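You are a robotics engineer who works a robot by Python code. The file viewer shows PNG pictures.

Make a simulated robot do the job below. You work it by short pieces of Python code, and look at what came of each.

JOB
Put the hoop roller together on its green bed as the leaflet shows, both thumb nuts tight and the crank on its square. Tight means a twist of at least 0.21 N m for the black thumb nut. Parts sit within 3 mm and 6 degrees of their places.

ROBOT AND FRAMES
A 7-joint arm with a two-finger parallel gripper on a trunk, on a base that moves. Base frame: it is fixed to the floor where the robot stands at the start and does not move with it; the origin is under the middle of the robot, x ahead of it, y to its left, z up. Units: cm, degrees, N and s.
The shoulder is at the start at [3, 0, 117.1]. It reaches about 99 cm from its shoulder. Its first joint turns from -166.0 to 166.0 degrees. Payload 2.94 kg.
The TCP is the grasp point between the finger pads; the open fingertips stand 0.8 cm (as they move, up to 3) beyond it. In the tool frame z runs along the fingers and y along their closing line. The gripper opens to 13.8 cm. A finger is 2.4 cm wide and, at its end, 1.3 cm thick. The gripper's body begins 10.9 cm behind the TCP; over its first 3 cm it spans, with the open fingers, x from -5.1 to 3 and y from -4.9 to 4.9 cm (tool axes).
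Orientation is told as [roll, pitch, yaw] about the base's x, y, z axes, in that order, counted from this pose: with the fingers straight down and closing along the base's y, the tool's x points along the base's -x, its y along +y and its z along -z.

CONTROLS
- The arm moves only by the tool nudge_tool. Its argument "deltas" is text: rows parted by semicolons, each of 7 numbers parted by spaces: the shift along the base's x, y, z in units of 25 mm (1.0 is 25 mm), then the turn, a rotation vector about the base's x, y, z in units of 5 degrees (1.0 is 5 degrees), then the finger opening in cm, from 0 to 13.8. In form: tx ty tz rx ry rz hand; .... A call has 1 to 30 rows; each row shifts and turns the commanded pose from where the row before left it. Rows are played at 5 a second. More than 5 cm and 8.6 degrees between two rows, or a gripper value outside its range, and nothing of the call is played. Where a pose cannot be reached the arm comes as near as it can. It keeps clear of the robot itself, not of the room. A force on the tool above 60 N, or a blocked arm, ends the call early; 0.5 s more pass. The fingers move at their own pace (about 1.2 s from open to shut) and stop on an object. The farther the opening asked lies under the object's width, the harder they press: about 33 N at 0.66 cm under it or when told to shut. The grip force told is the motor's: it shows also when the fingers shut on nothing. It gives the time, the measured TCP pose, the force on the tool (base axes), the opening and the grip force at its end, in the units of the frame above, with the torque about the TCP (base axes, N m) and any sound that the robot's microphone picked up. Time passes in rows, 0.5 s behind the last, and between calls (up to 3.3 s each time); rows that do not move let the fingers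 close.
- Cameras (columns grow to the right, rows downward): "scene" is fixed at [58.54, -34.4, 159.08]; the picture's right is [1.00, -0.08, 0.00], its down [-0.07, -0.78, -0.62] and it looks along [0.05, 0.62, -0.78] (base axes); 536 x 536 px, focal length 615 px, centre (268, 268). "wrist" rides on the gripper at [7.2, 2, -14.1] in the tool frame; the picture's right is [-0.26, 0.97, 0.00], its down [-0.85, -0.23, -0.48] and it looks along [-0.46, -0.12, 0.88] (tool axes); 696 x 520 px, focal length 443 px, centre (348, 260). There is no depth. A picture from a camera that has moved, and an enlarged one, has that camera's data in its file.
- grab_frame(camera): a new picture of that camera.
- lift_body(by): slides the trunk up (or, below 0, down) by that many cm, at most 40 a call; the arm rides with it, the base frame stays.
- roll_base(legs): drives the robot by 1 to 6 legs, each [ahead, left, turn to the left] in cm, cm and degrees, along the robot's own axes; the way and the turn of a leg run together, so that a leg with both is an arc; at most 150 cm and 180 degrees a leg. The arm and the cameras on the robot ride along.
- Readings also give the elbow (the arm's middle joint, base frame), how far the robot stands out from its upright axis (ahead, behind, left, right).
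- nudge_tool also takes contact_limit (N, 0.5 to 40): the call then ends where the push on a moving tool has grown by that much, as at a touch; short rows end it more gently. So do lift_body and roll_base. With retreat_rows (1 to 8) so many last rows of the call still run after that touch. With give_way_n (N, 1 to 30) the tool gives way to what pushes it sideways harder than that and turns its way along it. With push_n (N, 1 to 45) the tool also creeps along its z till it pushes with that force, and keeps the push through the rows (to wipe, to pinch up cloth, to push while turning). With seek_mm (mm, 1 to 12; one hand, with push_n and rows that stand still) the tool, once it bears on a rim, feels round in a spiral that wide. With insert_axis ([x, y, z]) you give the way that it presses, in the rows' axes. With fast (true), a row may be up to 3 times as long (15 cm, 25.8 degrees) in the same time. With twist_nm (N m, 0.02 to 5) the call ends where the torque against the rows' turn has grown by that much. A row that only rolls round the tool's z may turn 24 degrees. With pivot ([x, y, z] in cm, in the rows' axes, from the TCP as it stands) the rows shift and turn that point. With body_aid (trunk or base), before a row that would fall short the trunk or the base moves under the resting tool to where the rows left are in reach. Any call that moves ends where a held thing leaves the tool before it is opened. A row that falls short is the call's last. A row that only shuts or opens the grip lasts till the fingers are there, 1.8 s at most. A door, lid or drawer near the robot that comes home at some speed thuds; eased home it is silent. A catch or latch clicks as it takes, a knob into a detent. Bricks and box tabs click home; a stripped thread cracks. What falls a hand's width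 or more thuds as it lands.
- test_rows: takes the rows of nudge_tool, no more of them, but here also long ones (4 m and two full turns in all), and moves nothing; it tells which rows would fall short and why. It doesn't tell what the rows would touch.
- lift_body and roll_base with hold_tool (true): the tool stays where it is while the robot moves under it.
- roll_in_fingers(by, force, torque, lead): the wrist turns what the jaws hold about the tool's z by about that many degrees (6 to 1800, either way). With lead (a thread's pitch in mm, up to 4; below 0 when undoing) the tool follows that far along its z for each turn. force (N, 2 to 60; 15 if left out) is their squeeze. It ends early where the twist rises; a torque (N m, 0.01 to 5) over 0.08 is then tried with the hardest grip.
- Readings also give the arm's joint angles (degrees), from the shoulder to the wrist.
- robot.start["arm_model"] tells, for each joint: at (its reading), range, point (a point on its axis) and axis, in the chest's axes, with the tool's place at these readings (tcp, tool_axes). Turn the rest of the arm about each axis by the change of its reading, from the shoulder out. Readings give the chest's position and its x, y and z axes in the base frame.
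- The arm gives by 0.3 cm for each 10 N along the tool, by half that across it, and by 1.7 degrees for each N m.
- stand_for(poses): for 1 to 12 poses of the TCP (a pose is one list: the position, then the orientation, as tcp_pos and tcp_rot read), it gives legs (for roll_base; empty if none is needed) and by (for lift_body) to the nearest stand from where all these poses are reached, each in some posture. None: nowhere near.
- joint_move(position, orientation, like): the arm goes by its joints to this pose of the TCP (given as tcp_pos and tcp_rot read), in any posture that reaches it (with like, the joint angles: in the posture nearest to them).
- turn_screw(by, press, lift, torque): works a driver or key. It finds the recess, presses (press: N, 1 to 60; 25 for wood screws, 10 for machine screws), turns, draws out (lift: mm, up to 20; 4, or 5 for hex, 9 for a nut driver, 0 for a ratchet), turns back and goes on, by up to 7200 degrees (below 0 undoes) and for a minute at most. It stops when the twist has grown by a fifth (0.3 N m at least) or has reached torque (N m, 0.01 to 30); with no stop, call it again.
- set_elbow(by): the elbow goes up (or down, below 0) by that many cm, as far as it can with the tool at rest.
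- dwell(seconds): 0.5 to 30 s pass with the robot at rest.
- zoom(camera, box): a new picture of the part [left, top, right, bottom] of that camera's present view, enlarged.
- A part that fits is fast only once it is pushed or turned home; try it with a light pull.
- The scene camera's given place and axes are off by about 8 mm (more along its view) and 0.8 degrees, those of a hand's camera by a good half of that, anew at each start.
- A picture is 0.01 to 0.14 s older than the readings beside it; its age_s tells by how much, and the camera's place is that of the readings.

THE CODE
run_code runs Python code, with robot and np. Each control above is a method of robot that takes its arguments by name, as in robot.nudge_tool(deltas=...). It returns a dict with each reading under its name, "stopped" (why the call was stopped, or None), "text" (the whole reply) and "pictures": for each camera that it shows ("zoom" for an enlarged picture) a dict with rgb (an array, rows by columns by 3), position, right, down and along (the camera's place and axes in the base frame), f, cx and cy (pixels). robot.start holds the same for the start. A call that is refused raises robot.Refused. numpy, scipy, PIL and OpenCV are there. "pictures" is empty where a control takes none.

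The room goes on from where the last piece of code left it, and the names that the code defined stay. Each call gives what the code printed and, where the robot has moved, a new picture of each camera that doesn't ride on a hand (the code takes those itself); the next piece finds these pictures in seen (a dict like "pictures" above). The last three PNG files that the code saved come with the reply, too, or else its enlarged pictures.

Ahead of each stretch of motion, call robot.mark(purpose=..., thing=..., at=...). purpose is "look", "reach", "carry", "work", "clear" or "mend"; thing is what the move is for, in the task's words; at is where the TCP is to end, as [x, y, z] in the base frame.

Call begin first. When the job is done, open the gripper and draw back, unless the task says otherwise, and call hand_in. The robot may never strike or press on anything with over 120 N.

Request:
begin()

```text
The code runs in /workdir/runs/start0.
time: 0.0
tcp_pos: [41.45, 17.84, 115.15]
tcp_rot: [0.0, 0.0, 0.0]
force: [0.0, -0.5, -0.6]
torque: [0.04, 0.07, 0.0]
gripper_width: 13.82
grasp_force: 0.1
joint angles: [-28.6, 8.2, -4.1, 103.6, 0.6, 68.2, 24.3]
elbow: [10.56, 3.85, 152.37]
trunk travel left (down, up): [-39.1, 6.3]
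robot x, y, heading: [0.12, -0.11, 0.0]
stands out: [46.5, 28.3, 28.3, 28.3]
chest position: [-0.01, 0.01, 116.99]
chest axes: [[1.0, 0.0, 0.0], [0.0, 1.0, 0.0], [0.0, 0.0, 1.0]]
at 0 s; pictures: scene
```

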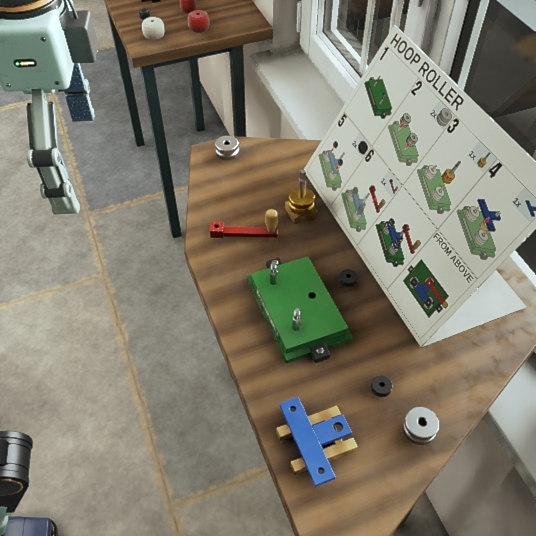

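```python
print(robot.start.keys())
print(robot.start['arm_model'])
p=robot.start['pictures']['scene']
print({k:v for k,v in p.items() if k!='rgb'})
from PIL import Image
def z(cam,box,name):
    r=robot.zoom(camera=cam,box=box)
    p=r['pictures']['zoom']
    Image.fromarray(p['rgb']).save(name+'.png')
    print(name,p['rgb'].shape,{k:v for k,v in p.items() if k!='rgb'})
    return p
a=z('scene',[300,20,536,350],'l0')
b=z('scene',[350,50,470,170],'l1')
c=z('scene',[410,140,536,266],'l2')
```

```text
dict_keys(['stopped', 'text', 'time', 'tcp_pos', 'tcp_rot', 'force', 'torque', 'gripper_width', 'grasp_force', 'joint angles', 'elbow', 'trunk travel left (down, up)', 'robot x, y, heading', 'stands out', 'chest position', 'chest axes', 'pictures', 'arm_model'])
{'at': [-28.55, 8.24, -4.1, 103.56, 0.64, 68.21, 24.26], 'range': [[-164.0, 164.0], [-84.0, 118.0], [-147.0, 147.0], [2.0, 147.0], [-164.0, 164.0], [-115.0, 115.0], [-172.0, 172.0]], 'point': [[3.0, 0.0, -14.0], [3.0, 0.0, 0.0], [4.36, 0.74, 10.69], [10.62, 3.87, 35.14], [21.24, 8.7, 34.16], [41.39, 17.78, 25.32], [41.39, 17.78, 18.32]], 'axis': [[0.0, 0.0, -1.0], [-0.478, 0.8784, 0.0], [0.126, 0.0685, 0.9897], [-0.4146, 0.9099, -0.0102], [0.8466, 0.3816, -0.3711], [-0.4109, 0.9117, 0.0002], [0.0, 0.0002, -1.0]], 'slides': [False, False, False, False, False, False, False], 'tcp': [41.39, 17.78, -1.88], 'tool_axes': [[-1.0, 0.0, 0.0], [0.0, 1.0, 0.0002], [0.0, 0.0002, -1.0]]}
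{'position': array([ 58.54, -34.4 , 159.08]), 'right': array([ 0.9964, -0.0846,  0.    ]), 'down': array([-0.0661, -0.7785, -0.6241]), 'along': array([ 0.0528,  0.6219, -0.7813]), 'f': 614.7, 'cx': 268.0, 'cy': 268.0, 'age_s': 0.127}
l0 (536, 536, 3) {'position': array([ 58.54, -34.4 , 159.08]), 'right': array([ 0.9964, -0.0846,  0.    ]), 'down': array([-0.0661, -0.7785, -0.6241]), 'along': array([ 0.0528,  0.6219, -0.7813]), 'f': 998.4, 'cx': 100.7, 'cy': 402.8, 'age_s': 0.127}
l1 (536, 536, 3) {'position': array([ 58.54, -34.4 , 159.08]), 'right': array([ 0.9964, -0.0846,  0.    ]), 'down': array([-0.0661, -0.7785, -0.6241]), 'along': array([ 0.0528,  0.6219, -0.7813]), 'f': 2745.7, 'cx': -366.3, 'cy': 973.7, 'age_s': 0.127}
l2 (536, 536, 3) {'position': array([ 58.54, -34.4 , 159.08]), 'right': array([ 0.9964, -0.0846,  0.    ]), 'down': array([-0.0661, -0.7785, -0.6241]), 'along': array([ 0.0528,  0.6219, -0.7813]), 'f': 2614.9, 'cx': -604.1, 'cy': 544.5, 'age_s': 0.127}
at 0 s; pictures: l0.png, l1.png, l2.png
```

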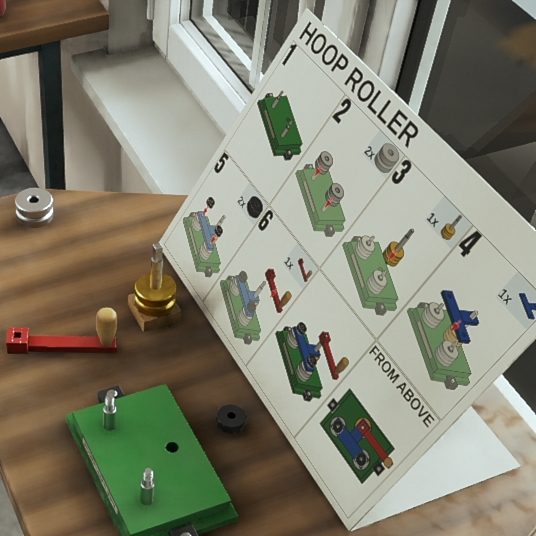

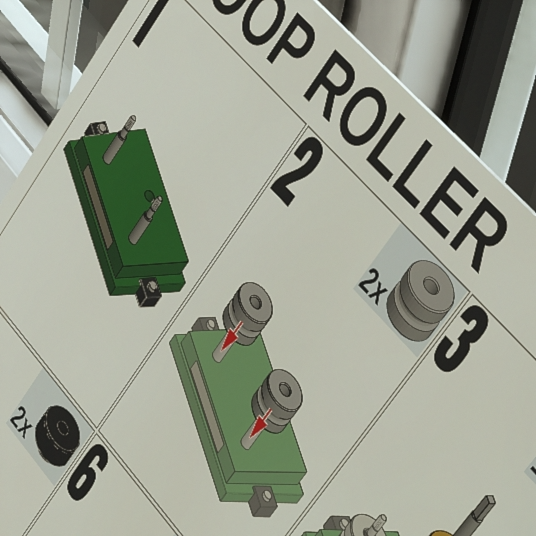

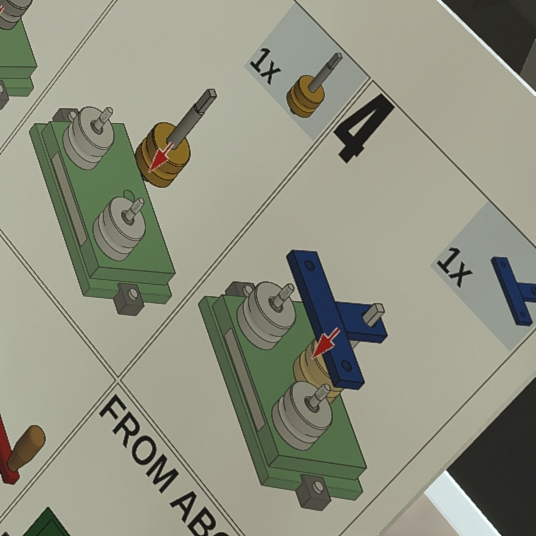

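```python
a=z('scene',[305,115,400,210],'l0')
b=z('scene',[335,170,435,270],'l1')
c=z('scene',[385,235,475,325],'l2')
```

```text
l0 (536, 536, 3) {'position': array([ 58.54, -34.4 , 159.08]), 'right': array([ 0.9964, -0.0846,  0.    ]), 'down': array([-0.0661, -0.7785, -0.6241]), 'along': array([ 0.0528,  0.6219, -0.7813]), 'f': 3468.2, 'cx': -208.8, 'cy': 863.2, 'age_s': 0.127}
l1 (536, 536, 3) {'position': array([ 58.54, -34.4 , 159.08]), 'right': array([ 0.9964, -0.0846,  0.    ]), 'down': array([-0.0661, -0.7785, -0.6241]), 'along': array([ 0.0528,  0.6219, -0.7813]), 'f': 3294.8, 'cx': -359.1, 'cy': 525.3, 'age_s': 0.127}
l2 (536, 536, 3) {'position': array([ 58.54, -34.4 , 159.08]), 'right': array([ 0.9964, -0.0846,  0.    ]), 'down': array([-0.0661, -0.7785, -0.6241]), 'along': array([ 0.0528,  0.6219, -0.7813]), 'f': 3660.9, 'cx': -696.8, 'cy': 196.5, 'age_s': 0.127}
at 0 s; pictures: l0.png, l1.png, l2.png
```

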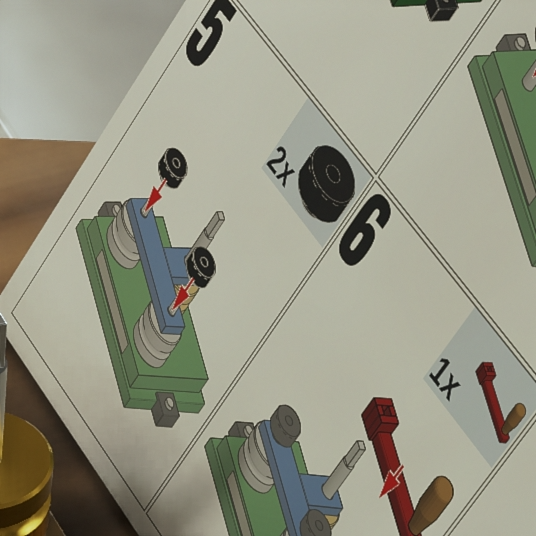

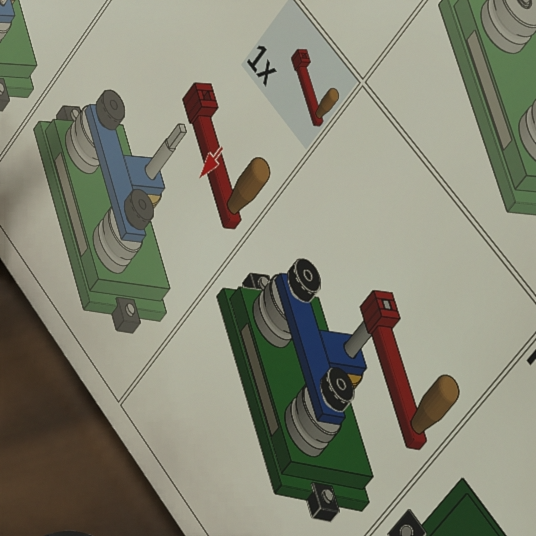

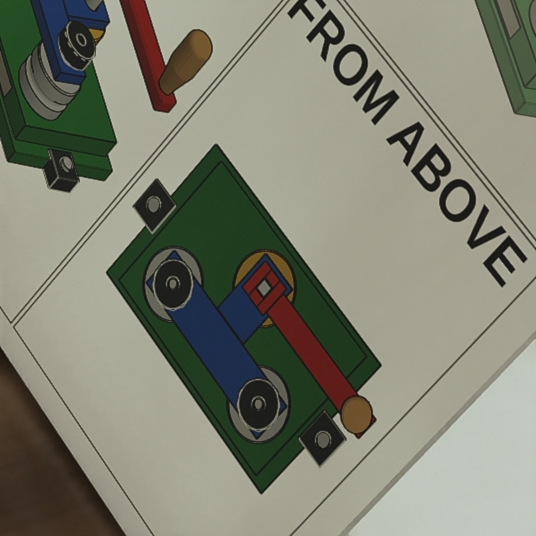

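```python
Z={}
Z['bed']=z('scene',[240,245,365,370],'l0')
Z['crank']=z('scene',[200,130,325,255],'l1')
Z['plate']=z('scene',[265,390,365,490],'l2')
```

```text
l0 (536, 536, 3) {'position': array([ 58.54, -34.4 , 159.08]), 'right': array([ 0.9964, -0.0846,  0.    ]), 'down': array([-0.0661, -0.7785, -0.6241]), 'along': array([ 0.0528,  0.6219, -0.7813]), 'f': 2635.9, 'cx': 120.1, 'cy': 98.6, 'age_s': 0.127}
l1 (536, 536, 3) {'position': array([ 58.54, -34.4 , 159.08]), 'right': array([ 0.9964, -0.0846,  0.    ]), 'down': array([-0.0661, -0.7785, -0.6241]), 'along': array([ 0.0528,  0.6219, -0.7813]), 'f': 2635.9, 'cx': 291.6, 'cy': 591.7, 'age_s': 0.127}
l2 (536, 536, 3) {'position': array([ 58.54, -34.4 , 159.08]), 'right': array([ 0.9964, -0.0846,  0.    ]), 'down': array([-0.0661, -0.7785, -0.6241]), 'along': array([ 0.0528,  0.6219, -0.7813]), 'f': 3294.8, 'cx': 16.1, 'cy': -653.9, 'age_s': 0.127}
at 0 s; pictures: l0.png, l1.png, l2.png
```

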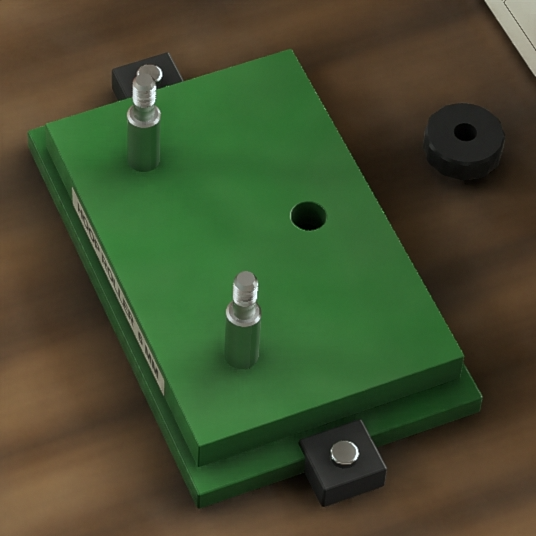

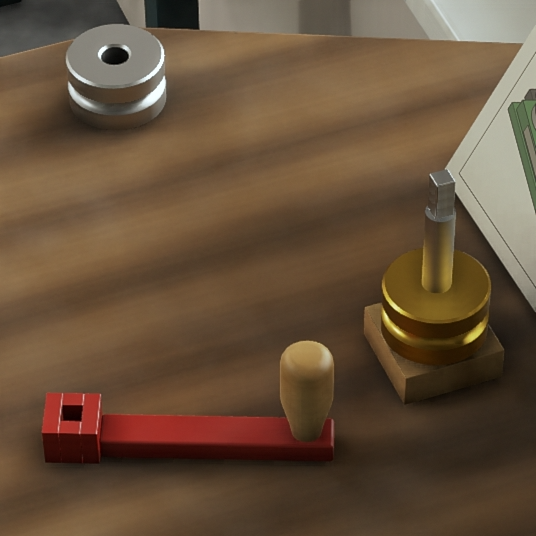

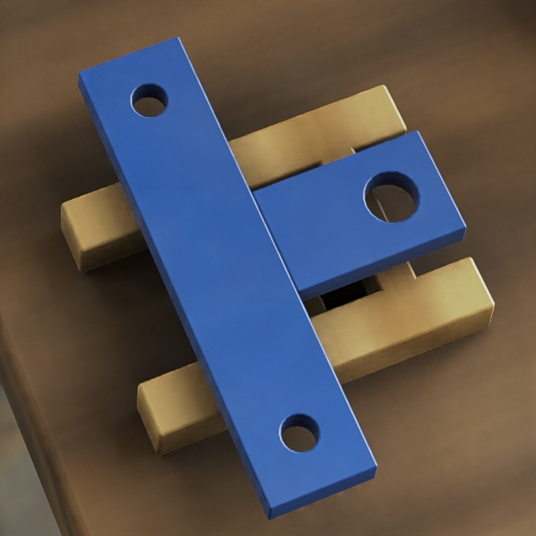

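```python
Z['r2']=z('scene',[360,362,450,452],'l0')
Z['brass']=z('scene',[257,155,347,245],'l1')
w=robot.grab_frame(camera='wrist')
p=w['pictures']['wrist'];print({k:v for k,v in p.items() if k!='rgb'})
Image.fromarray(p['rgb']).save('l2.png')
```

```text
l0 (536, 536, 3) {'position': array([ 58.54, -34.4 , 159.08]), 'right': array([ 0.9964, -0.0846,  0.    ]), 'down': array([-0.0661, -0.7785, -0.6241]), 'along': array([ 0.0528,  0.6219, -0.7813]), 'f': 3660.9, 'cx': -547.9, 'cy': -559.8, 'age_s': 0.127}
l1 (536, 536, 3) {'position': array([ 58.54, -34.4 , 159.08]), 'right': array([ 0.9964, -0.0846,  0.    ]), 'down': array([-0.0661, -0.7785, -0.6241]), 'along': array([ 0.0528,  0.6219, -0.7813]), 'f': 3660.9, 'cx': 65.5, 'cy': 673.0, 'age_s': 0.127}
{'position': array([ 34.07,  19.86, 129.33]), 'right': array([ 2.602e-01,  9.656e-01, -4.000e-04]), 'down': array([ 0.849 , -0.2285,  0.4764]), 'along': array([ 0.46  , -0.1243, -0.8792]), 'f': 442.7, 'cx': 348.0, 'cy': 260.0, 'age_s': 0.104}
at 0 s; pictures: l0.png, l1.png, l2.png
```

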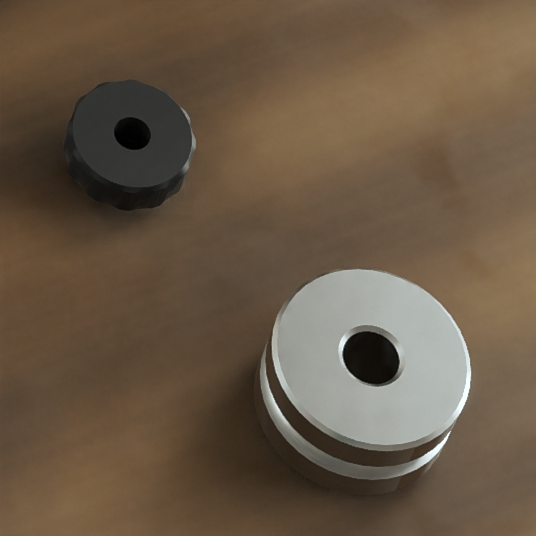

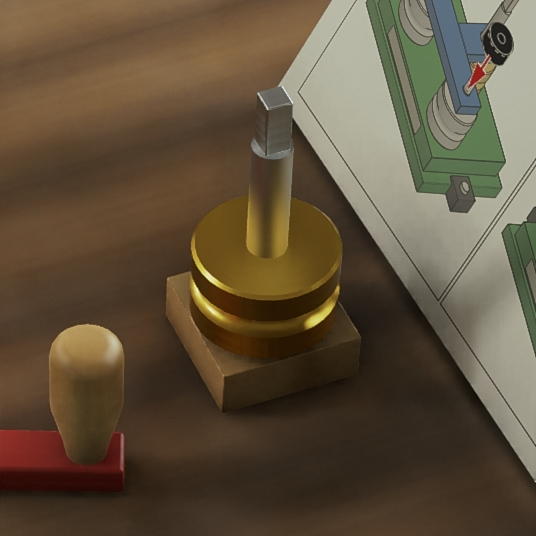

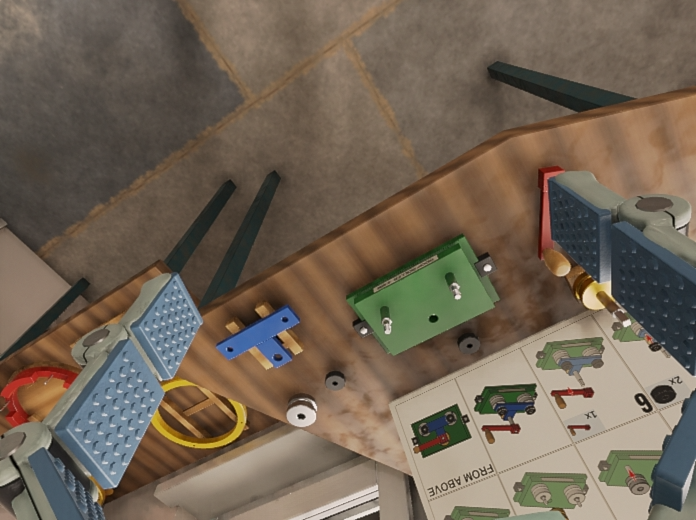

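```python
W0=p
Z['w_bed']=z('wrist',[340,225,510,365],'l0')
Z['w_plate']=z('wrist',[205,295,365,435],'l1')
Z['w_crank']=z('wrist',[500,160,670,340],'l2')
```

```text
l0 (520, 696, 3) {'position': array([ 34.07,  19.86, 129.33]), 'right': array([ 2.602e-01,  9.656e-01, -4.000e-04]), 'down': array([ 0.849 , -0.2285,  0.4764]), 'along': array([ 0.46  , -0.1243, -0.8792]), 'f': 1644.3, 'cx': 62.0, 'cy': 130.0, 'age_s': 0.104}
l1 (520, 696, 3) {'position': array([ 34.07,  19.86, 129.33]), 'right': array([ 2.602e-01,  9.656e-01, -4.000e-04]), 'down': array([ 0.849 , -0.2285,  0.4764]), 'along': array([ 0.46  , -0.1243, -0.8792]), 'f': 1644.3, 'cx': 582.0, 'cy': -130.0, 'age_s': 0.104}
l2 (520, 696, 3) {'position': array([ 34.07,  19.86, 129.33]), 'right': array([ 2.602e-01,  9.656e-01, -4.000e-04]), 'down': array([ 0.849 , -0.2285,  0.4764]), 'along': array([ 0.46  , -0.1243, -0.8792]), 'f': 1278.9, 'cx': -309.3, 'cy': 288.9, 'age_s': 0.104}
at 0 s; pictures: l0.png, l1.png, l2.png
```

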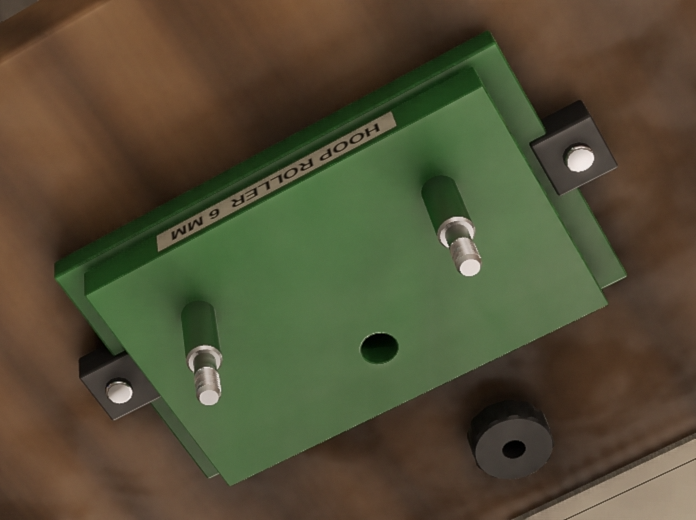

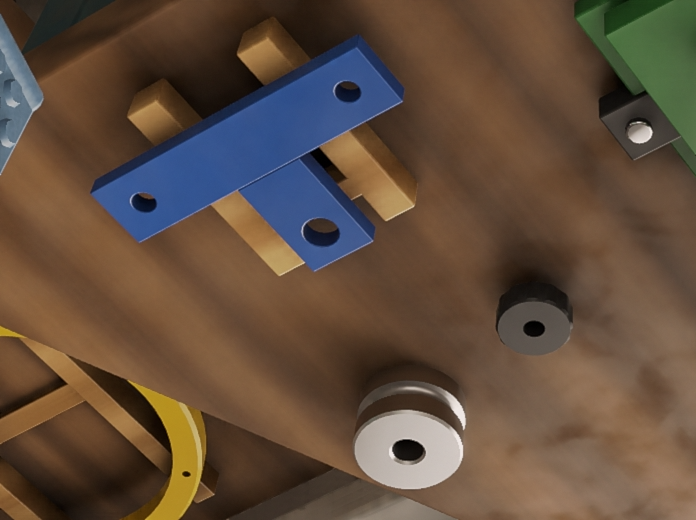

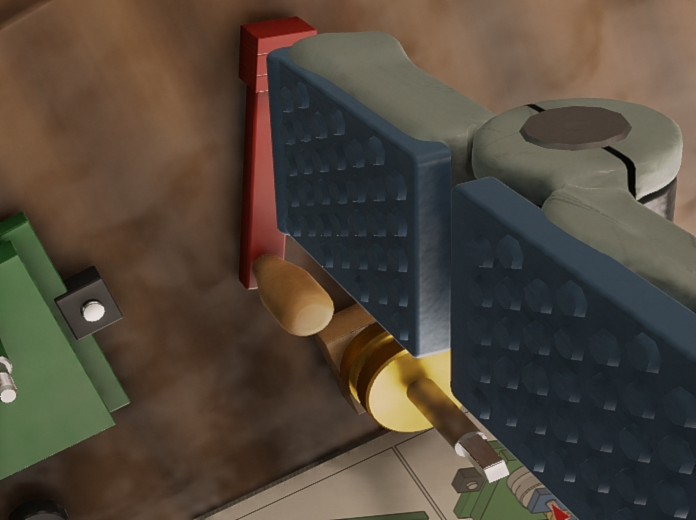

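```python
def ray(p,uv):
    d=np.array(p['along'])+np.array(p['right'])*(uv[0]-p['cx'])/p['f']+np.array(p['down'])*(uv[1]-p['cy'])/p['f']
    return np.array(p['position'],float),d/np.linalg.norm(d)
def tri(*obs):
    A=np.zeros((3,3));b=np.zeros(3);R=[]
    for p,uv in obs:
        o,d=ray(p,uv);M=np.eye(3)-np.outer(d,d);A+=M;b+=M@o;R.append((o,M))
    x=np.linalg.solve(A,b)
    return x,[round(float(np.linalg.norm(M@(x-o))),2) for o,M in R]
def onz(p,uv,zz):
    o,d=ray(p,uv);return o+d*(zz-o[2])/d[2]
def proj(p,x):
    v=np.array(x)-p['position'];a=v@p['along']
    return np.array([p['cx']+p['f']*(v@p['right'])/a,p['cy']+p['f']*(v@p['down'])/a])
np.set_printoptions(precision=3,suppress=True)
OBS={
'pinA_top':[('bed',(145,81)),('w_bed',(469,267))],
'pinB_top':[('bed',(246,280)),('w_bed',(209,397))],
'hole':[('bed',(308.5,216)),('w_bed',(379.5,347.5))],
'c_farL':[('bed',(47,124)),('w_bed',(482,86))],
'c_farR':[('bed',(292,49)),('w_bed',(607.5,304))],
'c_nearR':[('bed',(464,356)),('w_bed',(230,486))],
'c_nearL':[('bed',(199,446)),('w_bed',(86,295))],
'scrB':[('bed',(344.5,452)),('w_bed',(119.5,393))],
'nut1':[('bed',(465,132)),('w_bed',(513.5,449))],
'nut2':[('r2',(132.5,133)),('w_plate',(534,328.5))],
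'r2':[('r2',(371,356)),('w_plate',(407.5,451))],
'pl_A':[('plate',(149.5,100)),('w_plate',(347,91))],
'pl_B':[('plate',(299.5,433)),('w_plate',(144,202))],
'pl_C':[('plate',(391,197)),('w_plate',(321,232))],
'sq':[('brass',(274.5,97)),('w_crank',(496,471))],
'foot_nearL':[('bed',(197,496)),('w_bed',(55,277))],
}
for k,o in OBS.items():
    print(k,*tri(*[(Z[a],uv) for a,uv in o]))
```

```text
pinA_top [64.564 24.668 86.031] [0.2, 0.2]
pinB_top [67.193 15.693 86.234] [0.25, 0.25]
hole [70.33  21.587 81.458] [0.24, 0.24]
c_farL [61.067 26.686 81.276] [0.15, 0.15]
c_farR [70.734 29.666 81.248] [0.23, 0.23]
c_nearR [74.991 15.08  81.583] [0.3, 0.3]
c_nearL [65.338 12.115 81.644] [0.22, 0.22]
scrB [70.404 12.039 80.735] [0.26, 0.26]
nut1 [76.872 25.65  80.602] [0.28, 0.28]
nut2 [78.377  5.71  80.964] [0.32, 0.32]
r2 [82.386 -0.746 82.02 ] [0.37, 0.37]
pl_A [65.25   2.636 81.669] [0.22, 0.22]
pl_B [67.912 -6.209 81.797] [0.28, 0.28]
pl_C [71.022 -0.428 81.697] [0.3, 0.3]
sq [71.063 42.179 88.692] [0.28, 0.28]
foot_nearL [65.207 11.007 80.24 ] [0.25, 0.25]
at 0 s; pictures: none, as the robot has not moved
```

```python
S0=robot.start['pictures']['scene']
for n,uv in dict(e1=(192,146),e2=(186,255),e3=(300,536),e4=(226,137),lfL=(305,171),lfR=(422,345)).items(): print(n,onz(S0,uv,79.2))
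print('leaflet R bottom',tri((S0,(422,345)),(W0,(389,402))))
for n,uv in dict(leg1=(492,69),leg2=(275,175),leg3=(231,183)).items(): print(n,onz(W0,uv,0))
print('r1',onz(Z['crank'],(114.5,55),81.2))
print('hub',onz(Z['crank'],(72.5,413),80.6))
print('handle',tri((Z['crank'],(306,355)),(Z['w_crank'],(313,316))))
# leaflet top-left corner: in plane perpendicular to bottom edge
L=onz(S0,(305,171),79.2);Rr=onz(S0,(422,345),79.2);e=(Rr-L)/np.linalg.norm(Rr-L)
o,d=ray(S0,(395.5,25));t=((L-o)@e)/(d@e);print('top-left',o+t*d,e)
poses=[[58,56,83,0,0,16],[82.4,-0.7,83,0,0,16],[71,42,85,0,0,16],[57,36,82.5,0,0,-5],[66.5,-2,84,0,0,106],[77,25.6,82.5,0,0,16],[70.3,21.6,92,0,0,-74],[64.5,24.6,95,0,0,16],[67.2,15.7,88,0,0,16]]
print(robot.stand_for(poses=poses)['text'])
Z['s_fing']=z('scene',[0,60,170,230],'l0')
```

```text
e1 [51.581 61.207 79.2  ]
e2 [50.353 33.161 79.2  ]
e3 [ 64.292 -13.313  79.2  ]
e4 [58.393 63.382 79.2  ]
lfL [72.953 52.129 79.2  ]
lfR [85.878 12.366 79.2  ]
leaflet R bottom (array([85.91 , 12.362, 79.402]), [0.13, 0.13])
leg1 [55.331 54.238  0.   ]
leg2 [ 67.926 -12.073   0.   ]
leg3 [ 66.816 -25.818   0.   ]
r1 [58.458 59.178 81.2  ]
hub [55.828 37.997 80.6  ]
handle (array([65.325, 37.404, 84.052]), [0.25, 0.25])
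top-left [ 87.071  56.718 105.676] [ 0.309 -0.951 -0.   ]
legs: [[30.0, 7.5, 0.0]]
by: 0.0
l0 (536, 536, 3) {'position': array([ 58.54, -34.4 , 159.08]), 'right': array([ 0.996, -0.085,  0.   ]), 'down': array([-0.066, -0.778, -0.624]), 'along': array([ 0.053,  0.622, -0.781]), 'f': 1938.1, 'cx': 845.0, 'cy': 655.8, 'age_s': 0.127}
at 0 s; pictures: scene, l0.png
```

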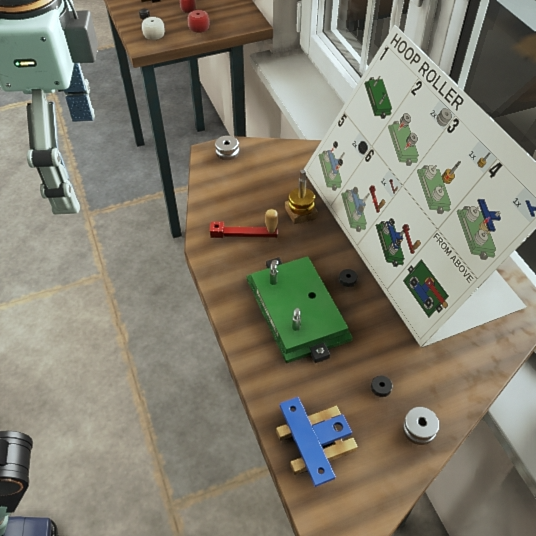

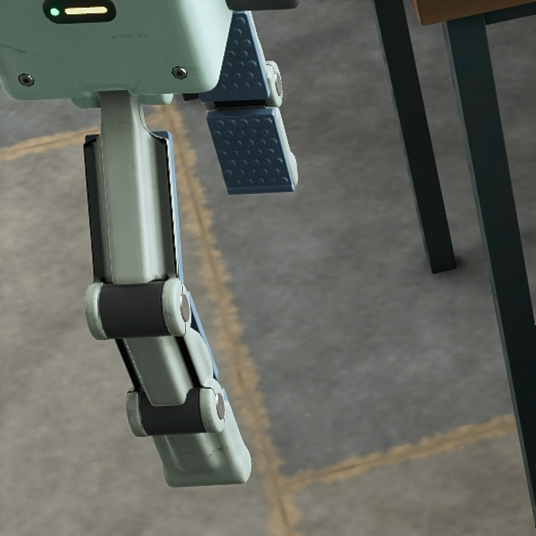

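```python
from scipy.spatial.transform import Rotation as Rot
import cv2
ST={}
def show(r):
    ST.update({k:v for k,v in r.items() if k!='pictures'})
    print(r['text'])
def brief(r):
    ST.update({k:v for k,v in r.items() if k!='pictures'})
    skip=('elbow','trunk travel','robot x','stands out','chest')
    print(' | '.join(l for l in r['text'].split('\n') if not l.startswith(skip)))
def zz(cam,box,key,fn=None):
    p=robot.zoom(camera=cam,box=[int(round(b)) for b in box])['pictures']['zoom']
    p['cam']=cam;p['tcp']=np.array(ST['tcp_pos']);p['rot']=np.array(ST['tcp_rot'])
    Z[key]=p
    if fn: Image.fromarray(p['rgb']).save(fn+'.png')
    return p
def gf(cam,key,fn=None):
    p=robot.grab_frame(camera=cam)['pictures'][cam]
    p['cam']=cam;p['tcp']=np.array(ST['tcp_pos']);p['rot']=np.array(ST['tcp_rot'])
    Z[key]=p
    if fn: Image.fromarray(p['rgb']).save(fn+'.png')
    return p
for k in Z:
    Z[k]['cam']='wrist' if k.startswith('w_') else 'scene'
    Z[k]['tcp']=np.array(robot.start['tcp_pos']);Z[k]['rot']=np.array(robot.start['tcp_rot'])
robot.mark(purpose='reach',thing='steel roller',at=[63.5,31.8,115.2])
r=robot.roll_base(legs=[[22,14,0]]);show(r)
p=gf('wrist','w1','l0');print({k:v for k,v in p.items() if k!='rgb'})
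```

```text
time: 2.2
tcp_pos: [63.58, 31.42, 115.12]
tcp_rot: [0.0, 0.1, -0.2]
force: [0.4, 0.0, 0.0]
torque: [0.0, 0.02, 0.01]
gripper_width: 13.82
grasp_force: 0.2
joint angles: [-28.6, 8.2, -4.1, 103.6, 0.6, 68.2, 24.3]
elbow: [32.82, 17.75, 152.05]
trunk travel left (down, up): [-39.1, 6.3]
robot x, y, heading: [22.19, 13.7, 0.1]
stands out: [46.5, 28.3, 28.3, 28.3]
chest position: [22.11, 13.9, 117.09]
chest axes: [[1.0, -0.0038, -0.0001], [0.0038, 1.0, 0.0], [0.0001, 0.0, 1.0]]
{'position': array([ 56.28,  33.58, 129.25]), 'right': array([0.266, 0.964, 0.   ]), 'down': array([ 0.848, -0.234,  0.476]), 'along': array([ 0.459, -0.126, -0.879]), 'f': 442.7, 'cx': 348.0, 'cy': 260.0, 'age_s': 0.105, 'cam': 'wrist', 'tcp': array([ 63.58,  31.42, 115.12]), 'rot': array([ 0. ,  0.1, -0.2])}
at 2 s; pictures: scene, l0.png
```

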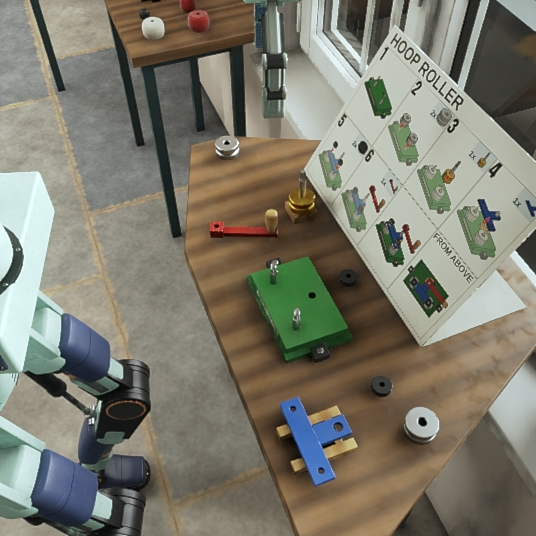

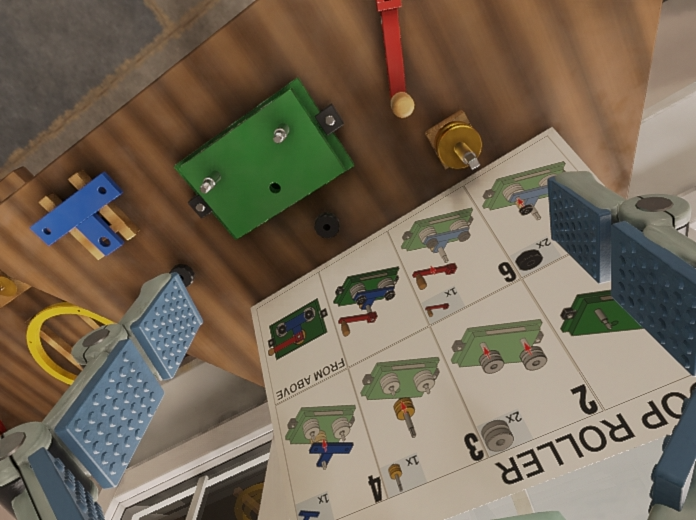

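```python
zz('wrist',[165,75,365,245],'w1_bed','l0');zz('wrist',[370,80,500,178],'w1_brass','l1');zz('wrist',[20,165,150,265],'w1_plate','l2')
```

```text
at 2 s; pictures: l0.png, l1.png, l2.png
```

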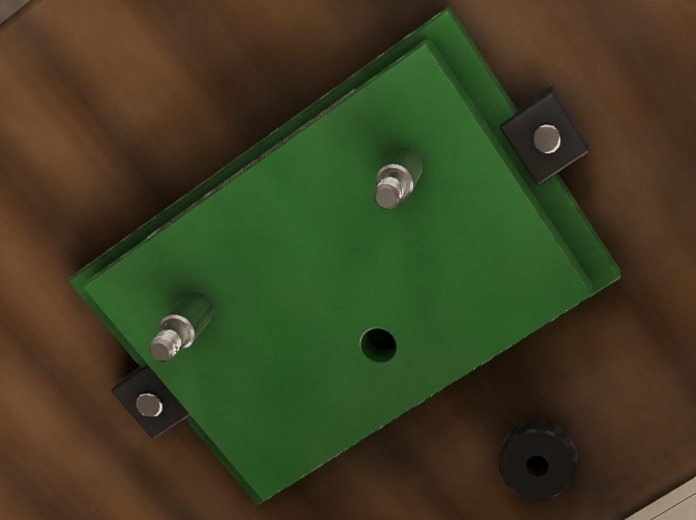

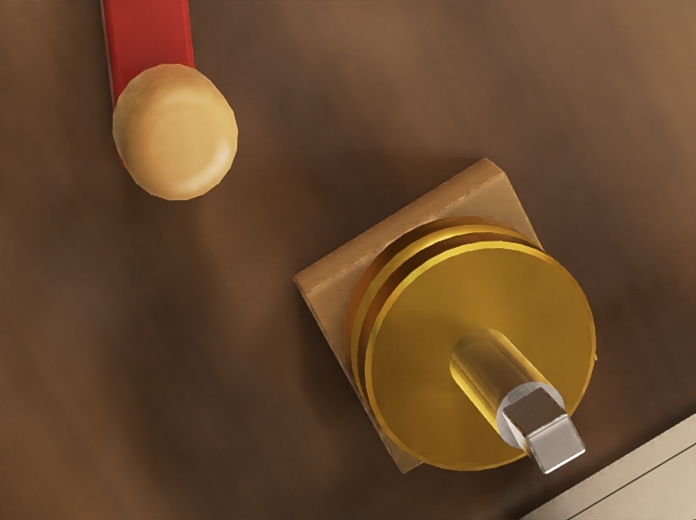

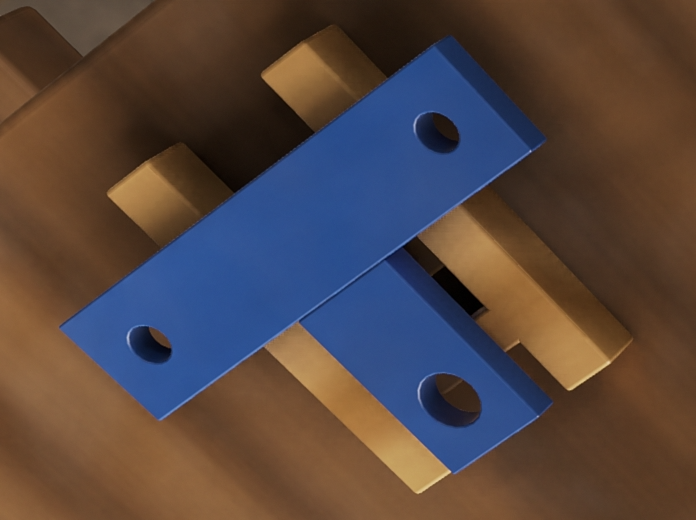

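```python
for i,b in enumerate([[260,255,420,375],[395,160,575,295],[280,345,460,480]]):
    p=zz('wrist',b,'tmp');Image.fromarray(p['rgb'][::-1,::-1]).save(f'l{i}.png')
```

```text
at 2 s; pictures: l0.png, l1.png, l2.png
```

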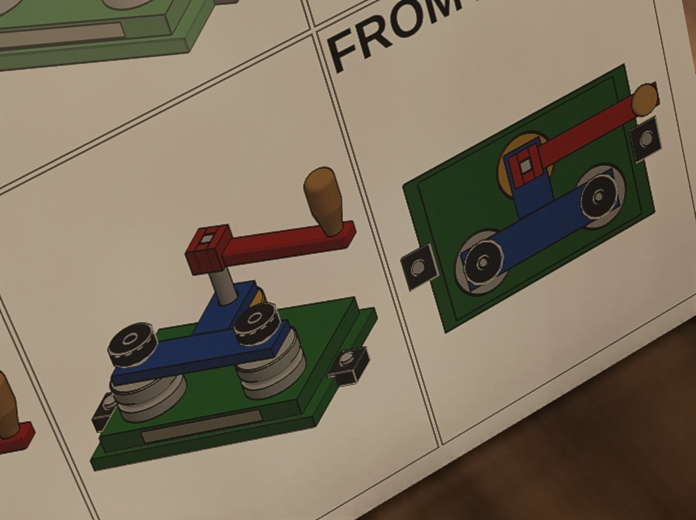

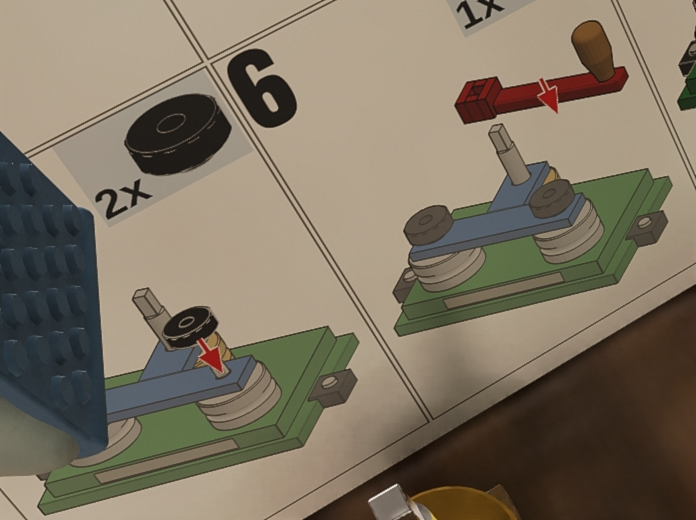

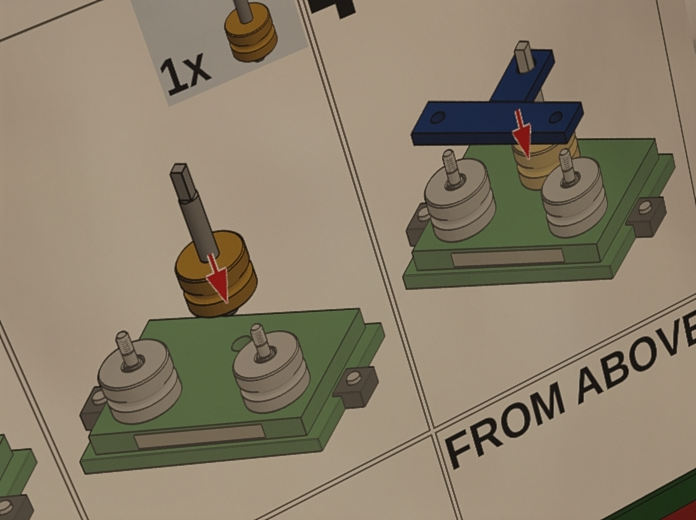

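```python
zz('wrist',[90,265,250,385],'w1_fL','l0');zz('wrist',[510,165,670,285],'w1_fR','l1');zz('scene',[215,0,335,120],'s1_f','l2')
for k in ['w1_fL','w1_fR','s1_f']:
    p=Z[k]
    for sx in (-1.2,1.2):
        for sy in (-6.91,6.91):
            print(k,sx,sy,proj(p,p['tcp']+Rot.from_euler('xyz',p['rot'],degrees=True).apply([sx,sy,-0.8])))
```

```text
w1_fL -1.2 -6.91 [317.746  -3.647]
w1_fL -1.2 6.91 [1895.58  -400.804]
w1_fL 1.2 -6.91 [433.098 210.048]
w1_fL 1.2 6.91 [1916.847 -137.99 ]
w1_fR -1.2 -6.91 [-1502.254   429.753]
w1_fR -1.2 6.91 [75.58  32.596]
w1_fR 1.2 -6.91 [-1386.902   643.448]
w1_fR 1.2 6.91 [ 96.847 295.41 ]
s1_f -1.2 -6.91 [191.452 501.839]
s1_f -1.2 6.91 [158.007 208.68 ]
s1_f 1.2 -6.91 [282.834 497.339]
s1_f 1.2 6.91 [239.686 205.115]
at 2 s; pictures: l0.png, l1.png, l2.png
```

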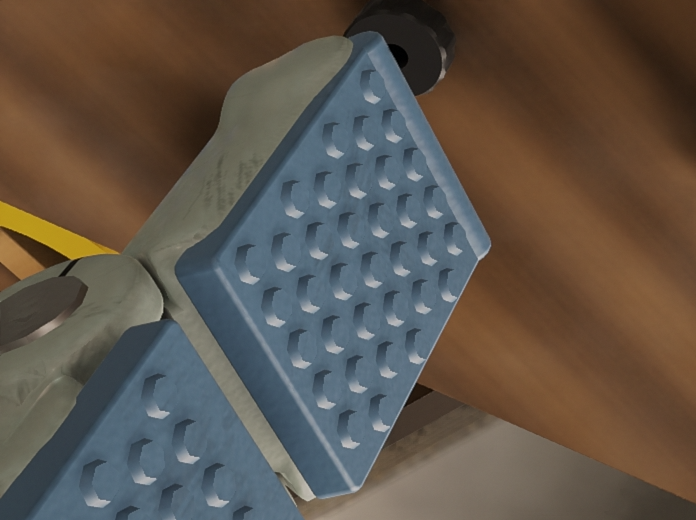

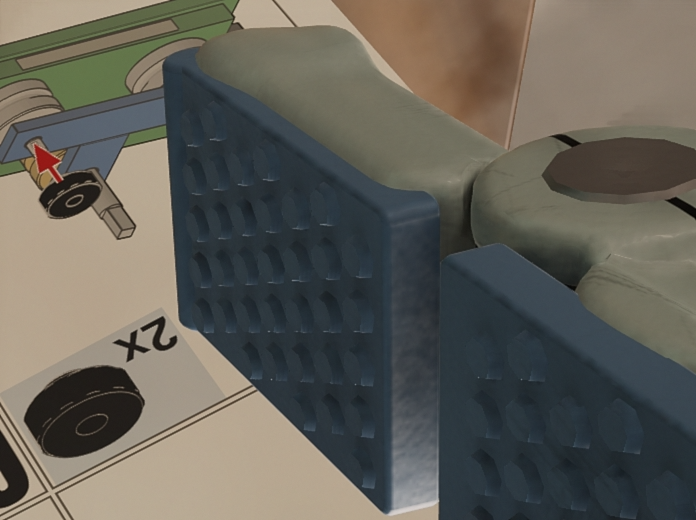

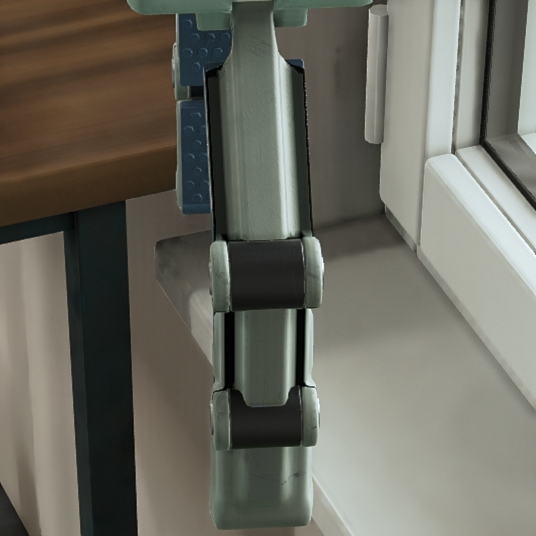

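```python
from scipy.optimize import least_squares
def add(n,k,uv): OBS.setdefault(n,[]); OBS[n]=[o for o in OBS[n] if o[0]!=k]+[(k,tuple(uv))]
for n,uv in dict(pinA_top=(386.5,197),pinB_top=(161.5,349.5),hole=(378.5,344.5),c_farL=(428,40),c_farR=(592,295),c_nearR=(260,504),c_nearL=(82,288),scrB=(148.5,405.5),nut1=(537.5,465.5),scrA=(546,139)).items(): add(n,'w1_bed',uv)
add('scrA','w_bed',(580,160))
add('sq','w1_brass',(556.5,445))
for n,uv in dict(pl_A=(437,132.5),pl_B=(149.5,344.5),pl_C=(450,399.5),pl_c1=(60,326),pl_c2=(160,420),pl_c3=(532,151),pl_c4=(437,41),pl_t1=(455,474),pl_t2=(538,417)).items(): add(n,'w1_plate',uv)
for n,uv in dict(pl_c1=(91.5,194),pl_c2=(139,242.5),pl_c3=(403.5,100),pl_c4=(359,47),pl_t1=(315,271.5),pl_t2=(374,240)).items(): add(n,'w_plate',uv)
for n,uv in dict(pl_c1=(271,506),pl_c2=(377,465),pl_c3=(179.5,37),pl_c4=(78.5,73),pl_t1=(466,226),pl_t2=(418,130.5)).items(): add(n,'plate',uv)
OBS.pop('foot_nearL')
# tool-fixed points, in yaw-0 base-like axes from the TCP
TOBS=[('w1_fL',(-1,-1,0),(381,30)),('w1_fL',(1,-1,0),(493,247)),('w1_fL',(-1,-1,1),(214,263)),('w1_fL',(1,-1,1),(358,491)),
('w1_fR',(-1,1,0),(162,57)),('w1_fR',(1,1,0),(179,325)),('w1_fR',(-1,1,1),(385,216)),('w1_fR',(1,1,1),(388,516)),
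('s_fing',(-1,1,0),(229,194)),('s_fing',(1,1,0),(295,191)),('s1_f',(-1,1,0),(183,214))]
CAL=dict(w=np.zeros(6),s=np.zeros(6),v={},g=np.array([1.2,6.91,0.8,3.3]),P={})
def vkey(p): return tuple(p['tcp'])+tuple(p['rot'])
def RR(rot): return Rot.from_euler('xyz',rot,degrees=True).as_matrix()
# nominal mount
_p=Z['w1'];_R=RR(_p['rot'])
print(_R.T@(_p['position']-_p['tcp']),_R.T@_p['right'],_R.T@_p['along']); print(W0['position']-np.array(robot.start['tcp_pos']),W0['right'],W0['along'])
```

```text
[-7.332  2.135 14.117] [0.263 0.965 0.001] [ 0.461 -0.125 -0.879]
[-7.38  2.02 14.18] [ 0.26   0.966 -0.   ] [ 0.46  -0.124 -0.879]
at 2 s; pictures: none, as the robot has not moved
```

```python
from scipy.sparse import lil_matrix
M0R=np.array([W0['right'],W0['down'],W0['along']]).T;M0R=Rot.from_matrix(M0R).as_matrix();M0t=np.array([-7.3,2.05,14.13])
S0R=Rot.from_matrix(np.array([S0['right'],S0['down'],S0['along']]).T).as_matrix();S0t=np.array(S0['position'])
def rv(v): return Rot.from_rotvec(np.radians(v)).as_matrix()
def lg(R): return np.degrees(Rot.from_matrix(R).as_rotvec())
CAL=dict(w=np.zeros(6),wt=np.zeros(6),s=np.zeros(6),v={},g=np.array([1.2,6.91,0.8,3.3]),P={})
def toolpose(p,C=None):
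    C=C or CAL
    v=C['v'].get(vkey(p),np.zeros(6))
    return p['tcp']+v[:3],rv(v[3:])@RR(p['rot'])
def campose(p,C=None):
    C=C or CAL
    if p['cam']=='scene': return S0t+C['s'][:3],rv(C['s'][3:])@S0R
    t,R=toolpose(p,C)
    return t+R@(M0t+C['w'][:3]),R@rv(C['w'][3:])@M0R
def cp(k):
    p=Z[k];t,R=campose(p);q=dict(p);q.update(position=t,right=R[:,0],down=R[:,1],along=R[:,2]);return q
def cpt(k):
    p=Z[k];t=M0t+CAL['w'][:3];R=rv(CAL['w'][3:])@M0R;q=dict(p);q.update(position=t,right=R[:,0],down=R[:,1],along=R[:,2]);return q
SAMEZ=[['hole','c_farL','c_farR','c_nearR','c_nearL'],['pinA_top','pinB_top'],['nut1','nut2'],['scrA','scrB'],['pl_A','pl_B','pl_C','pl_c1','pl_c2','pl_c3','pl_c4','pl_t1','pl_t2'],['r1','r2']]
EXTRA=[]
def BA(verbose=True):
    names=[n for n in OBS if len(OBS[n])>=2]
    keys=set(k for n in names for k,_ in OBS[n])|set(k for k,_,_ in TOBS)
    views={}
    for k in keys:
        if Z[k]['cam']=='wrist': views[vkey(Z[k])]=Z[k]
    vk=list(views)
    def unpack(x):
        C=dict(w=x[:6],wt=x[6:12],s=x[12:18],g=x[18:22]);i=22
        C['v']={k:x[i+6*j:i+6*j+6] for j,k in enumerate(vk)};i+=6*len(vk)
        C['P']={n:x[i+3*j:i+3*j+3] for j,n in enumerate(names)}
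        return C
    x0=np.concatenate([CAL['w'],CAL['wt'],CAL['s'],CAL['g']]+[CAL['v'].get(k,np.zeros(6)) for k in vk]+[CAL['P'][n] if n in CAL['P'] else tri(*[(cp(k),uv) for k,uv in OBS[n]])[0] for n in names])
    def res(x,lab=None):
        C=unpack(x);r=[];cams={k:campose(Z[k],C) for k in keys}
        def pr(k,X,uv,sg,nm):
            t,R=cams[k];v=R.T@(X-t);p=Z[k]
            e=(np.array([p['cx'],p['cy']])+p['f']*v[:2]/v[2]-uv)
            r.append(e/sg)
            if lab is not None: lab.append((nm,k,e,e*v[2]/p['f']))
        for n in names:
            for k,uv in OBS[n]: pr(k,C['P'][n],uv,1.2,n)
        g=C['g']
        for k,(a,b,c),uv in TOBS:
            t,R=toolpose(Z[k],C)
            pr(k,t+R@np.array([a*g[0],b*g[1],-g[2]+c*g[3]]),uv,4 if Z[k]['cam']=='wrist' else 2,'tool')
        for k,p in views.items():
            v=C['v'][k];r.append(v[:3]/0.05);r.append(v[3:]/0.13)
            t,R=toolpose(p,C)
            r.append((t+R@(M0t+C['wt'][:3])-p['position'])/0.06)
            r.append(lg(R@rv(C['wt'][3:])@M0R@np.array([p['right'],p['down'],p['along']]))/0.13)
        r+= [C['w'][:3]/0.5,C['w'][3:]/0.5,C['wt'][:3]/0.5,C['wt'][3:]/0.5,C['s'][:3]/0.9,C['s'][3:]/0.8,(g-[1.2,6.91,0.8,3.3])/[0.05,0.1,0.05,1]]
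        for gp in SAMEZ:
            zs=np.array([C['P'][n][2] for n in gp if n in C['P']])
            if len(zs)>1: r.append((zs-zs.mean())/0.005)
        for f in EXTRA: r.append(np.atleast_1d(f(C)))
        return np.concatenate(r)
    s=least_squares(res,x0,loss='soft_l1',f_scale=2.0,max_nfev=30)
    CAL.update(unpack(s.x));lab=[];res(s.x,lab)
    sd=unpack(np.sqrt(np.diag(np.linalg.inv(s.jac.T@s.jac))))
    print('cost',round(s.cost,1),len(s.fun),len(x0));print('w',CAL['w'],sd['w']);print('wt',CAL['wt']);print('s',CAL['s'],'g',CAL['g'])
    if verbose:
        for k in vk: print(np.array(k),CAL['v'][k])
        for n in names: print(n,CAL['P'][n],sd['P'][n])
    for l in lab:
        if np.abs(l[2]).max()>3.5: print('big',*l)
BA()
```

```text
cost 37.6 214 100
w [-0.187 -0.504 -0.262  0.234  0.303 -0.377] [0.062 0.047 0.114 0.13  0.157 0.111]
wt [-0.046  0.025  0.023  0.02  -0.008 -0.05 ]
s [ 0.166 -0.195 -0.144  0.296  0.342  0.5  ] g [1.179 6.941 0.797 3.373]
[ 41.45  17.84 115.15   0.     0.     0.  ] [-0.01  -0.027  0.026 -0.009 -0.025 -0.026]
[ 63.58  31.42 115.12   0.     0.1   -0.2 ] [ 0.009  0.028 -0.025  0.013 -0.053 -0.009]
pinA_top [63.593 24.13  86.823] [0.101 0.077 0.155]
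pinB_top [66.25  15.383 86.823] [0.11  0.084 0.155]
hole [69.257 21.113 82.29 ] [0.123 0.089 0.175]
c_farL [60.079 26.119 82.289] [0.106 0.085 0.175]
c_farR [69.574 28.971 82.289] [0.123 0.092 0.175]
c_nearR [73.915 14.695 82.29 ] [0.14  0.099 0.175]
c_nearL [64.436 11.837 82.29 ] [0.117 0.095 0.175]
scrB [69.408 11.775 81.393] [0.13  0.099 0.182]
nut1 [75.67  25.082 81.467] [0.139 0.098 0.192]
nut2 [77.333  5.537 81.466] [0.157 0.114 0.192]
r2 [81.353 -0.836 82.375] [0.176 0.131 0.204]
pl_A [64.436  2.531 82.027] [0.125 0.111 0.181]
pl_B [67.113 -6.22  82.027] [0.14  0.137 0.181]
pl_C [70.146 -0.495 82.027] [0.14  0.123 0.181]
sq [69.865 41.034 89.815] [0.111 0.101 0.172]
scrA [64.186 28.911 81.393] [0.116 0.09  0.182]
pl_c1 [66.209 -7.885 82.027] [0.14  0.142 0.181]
pl_c2 [68.829 -7.106 82.026] [0.145 0.141 0.181]
pl_c3 [65.364  4.257 82.026] [0.125 0.108 0.181]
pl_c4 [62.701  3.517 82.026] [0.121 0.108 0.181]
pl_t1 [71.875 -1.377 82.026] [0.146 0.126 0.181]
pl_t2 [71.074  1.212 82.027] [0.141 0.119 0.181]
big tool w1_fL [-5.059  0.462] [-0.044  0.004]
big tool w1_fL [-5.362 -5.157] [-0.05  -0.048]
big tool w1_fL [ 3.555 -1.732] [ 0.026 -0.013]
big tool w1_fL [4.838 7.177] [0.038 0.056]
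big tool w1_fR [ 5.534 -2.575] [ 0.044 -0.02 ]
big tool w1_fR [ 5.506 -9.724] [ 0.047 -0.082]
big tool w1_fR [-3.882  1.642] [-0.025  0.01 ]
big tool w1_fR [-3.391  7.933] [-0.023  0.055]
at 2 s; pictures: none, as the robot has not moved
```

```python
P=lambda n:CAL['P'][n]
print('r1',onz(cp('crank'),(114.5,55),P('r2')[2]))
a=onz(cp('r2'),(272,352),82.3);b=onz(cp('r2'),(471,368),82.3);print('roller dia',np.linalg.norm(a-b))
a=onz(cp('r2'),(343,356),82.3);b=onz(cp('r2'),(399.5,360),82.3);print('roller hole',np.linalg.norm(a-b))
a=onz(cp('r2'),(64,140),81.1);b=onz(cp('r2'),(196,148),81.1);print('nut dia',np.linalg.norm(a-b))
a=onz(cp('r2'),(114,132),81.47);b=onz(cp('r2'),(151,135),81.47);print('nut hole',np.linalg.norm(a-b))
a=onz(cp('bed'),(226,314),84.8);b=onz(cp('bed'),(261,314),84.8);print('pin dia',np.linalg.norm(a-b))
a=onz(cp('bed'),(290,216),82.29);b=onz(cp('bed'),(327,216),82.29);print('bed hole',np.linalg.norm(a-b))
print('shoulderA',tri((cp('bed'),(144,115)),(cp('w_bed'),(456,233)),(cp('w1_bed'),(395,181))))
print('shoulderB',tri((cp('bed'),(243.5,313)),(cp('w_bed'),(204.5,360)),(cp('w1_bed'),(176.5,332))))
print('leaflet corner',tri((cp('w1'),(250.5,307.5)),(dict(cp('bed'),f=S0['f'],cx=268,cy=268),(422,345))))
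print('bed foot',tri((cp('bed'),(199,508)),(cp('w_bed'),(54.5,265))))
def cur(): return np.array(ST['tcp_pos'],float),np.array(ST['tcp_rot'],float)
G=dict(hand=13.8)
def rows_for(dpts,drot=(0,0,0),hand=None,step=3.5,rstep=7.0,hfrac=(0,0.7),rfrac=(0,1),rnd=3.0,nmin=1):
    """dpts: way points relative to the present pose; corners rounded, eased speed"""
    pts=np.vstack([[0,0,0]]+[np.array(d,float) for d in dpts]);path=[pts[0]]
    for i in range(1,len(pts)-1):
        a,b,c=pts[i-1:i+2];la,lc=np.linalg.norm(a-b),np.linalg.norm(c-b)
        p0=b+(a-b)/la*min(rnd,la/2);p2=b+(c-b)/lc*min(rnd,lc/2)
        for t in np.linspace(0,1,12): path.append((1-t)**2*p0+2*t*(1-t)*b+t*t*p2)
    path.append(pts[-1]);path=np.array(path)
    s=np.r_[0,np.cumsum(np.linalg.norm(np.diff(path,axis=0),axis=1))+1e-9*np.arange(1,len(path))];L=s[-1]
    drot=np.array(drot,float);h0=G['hand'];h1=h0 if hand is None else hand
    for n in range(nmin,31):
        u=np.linspace(0,1,n+1);e=0.35*u+0.65*(0.5-0.5*np.cos(np.pi*u))
        X=np.array([np.interp(e*L,s,path[:,j]) for j in range(3)]).T
        ru=np.clip((e-rfrac[0])/(rfrac[1]-rfrac[0]),0,1)
        dX=np.diff(X,axis=0);dR=np.diff(ru)[:,None]*drot
        if np.linalg.norm(dX,axis=1).max()<=step and np.linalg.norm(dR,axis=1).max()<=rstep: break
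    hu=np.clip((u[1:]-hfrac[0])/(hfrac[1]-hfrac[0]),0,1);H=h0+(h1-h0)*hu
    return np.c_[dX/2.5,dR/5,H]
def txt(rows): return '; '.join(' '.join(f'{v:.5f}' for v in r) for r in rows)
def play(rows,**kw):
    r=robot.nudge_tool(deltas=txt(rows),**kw);G['hand']=float(rows[-1][6]);brief(r);return r
def go(pts,rot=None,hand=None,kw={},**k):
    t,ro=cur()
    drot=(0,0,0) if rot is None else lg(RR(rot)@RR(ro).T)
    return play(rows_for([np.array(p,float)-t for p in pts],drot,hand,**k),**kw)
def zat(cam,X,key,fn=None,half=None):
    gf(cam,'_t');uv=proj(cp('_t'),X)
    if cam=='scene': h=half or 45;W,H,hw,hh=536,536,h,h
    else: h=half or 58;W,H,hw,hh=696,520,h,h*520/696
    u=np.clip(uv[0],hw,W-hw);v=np.clip(uv[1],hh,H-hh)
    return zz(cam,[u-hw,v-hh,u+hw,v+hh],key,fn)
```

```text
r1 [57.358 58.367 82.375]
roller dia 4.39277787575385
roller hole 1.2485870820666787
nut dia 3.0969557332351503
nut hole 0.864989673526717
pin dia 1.1856563199982433
bed hole 1.3328087629239003
shoulderA (array([63.548, 24.146, 84.916]), [0.02, 0.03, 0.04])
shoulderB (array([66.243, 15.368, 84.884]), [0.02, 0.01, 0.01])
leaflet corner (array([84.524, 11.91 , 80.531]), [0.17, 0.17])
bed foot (array([64.364, 10.767, 80.025]), [0.01, 0.01])
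at 2 s; pictures: none, as the robot has not moved
```

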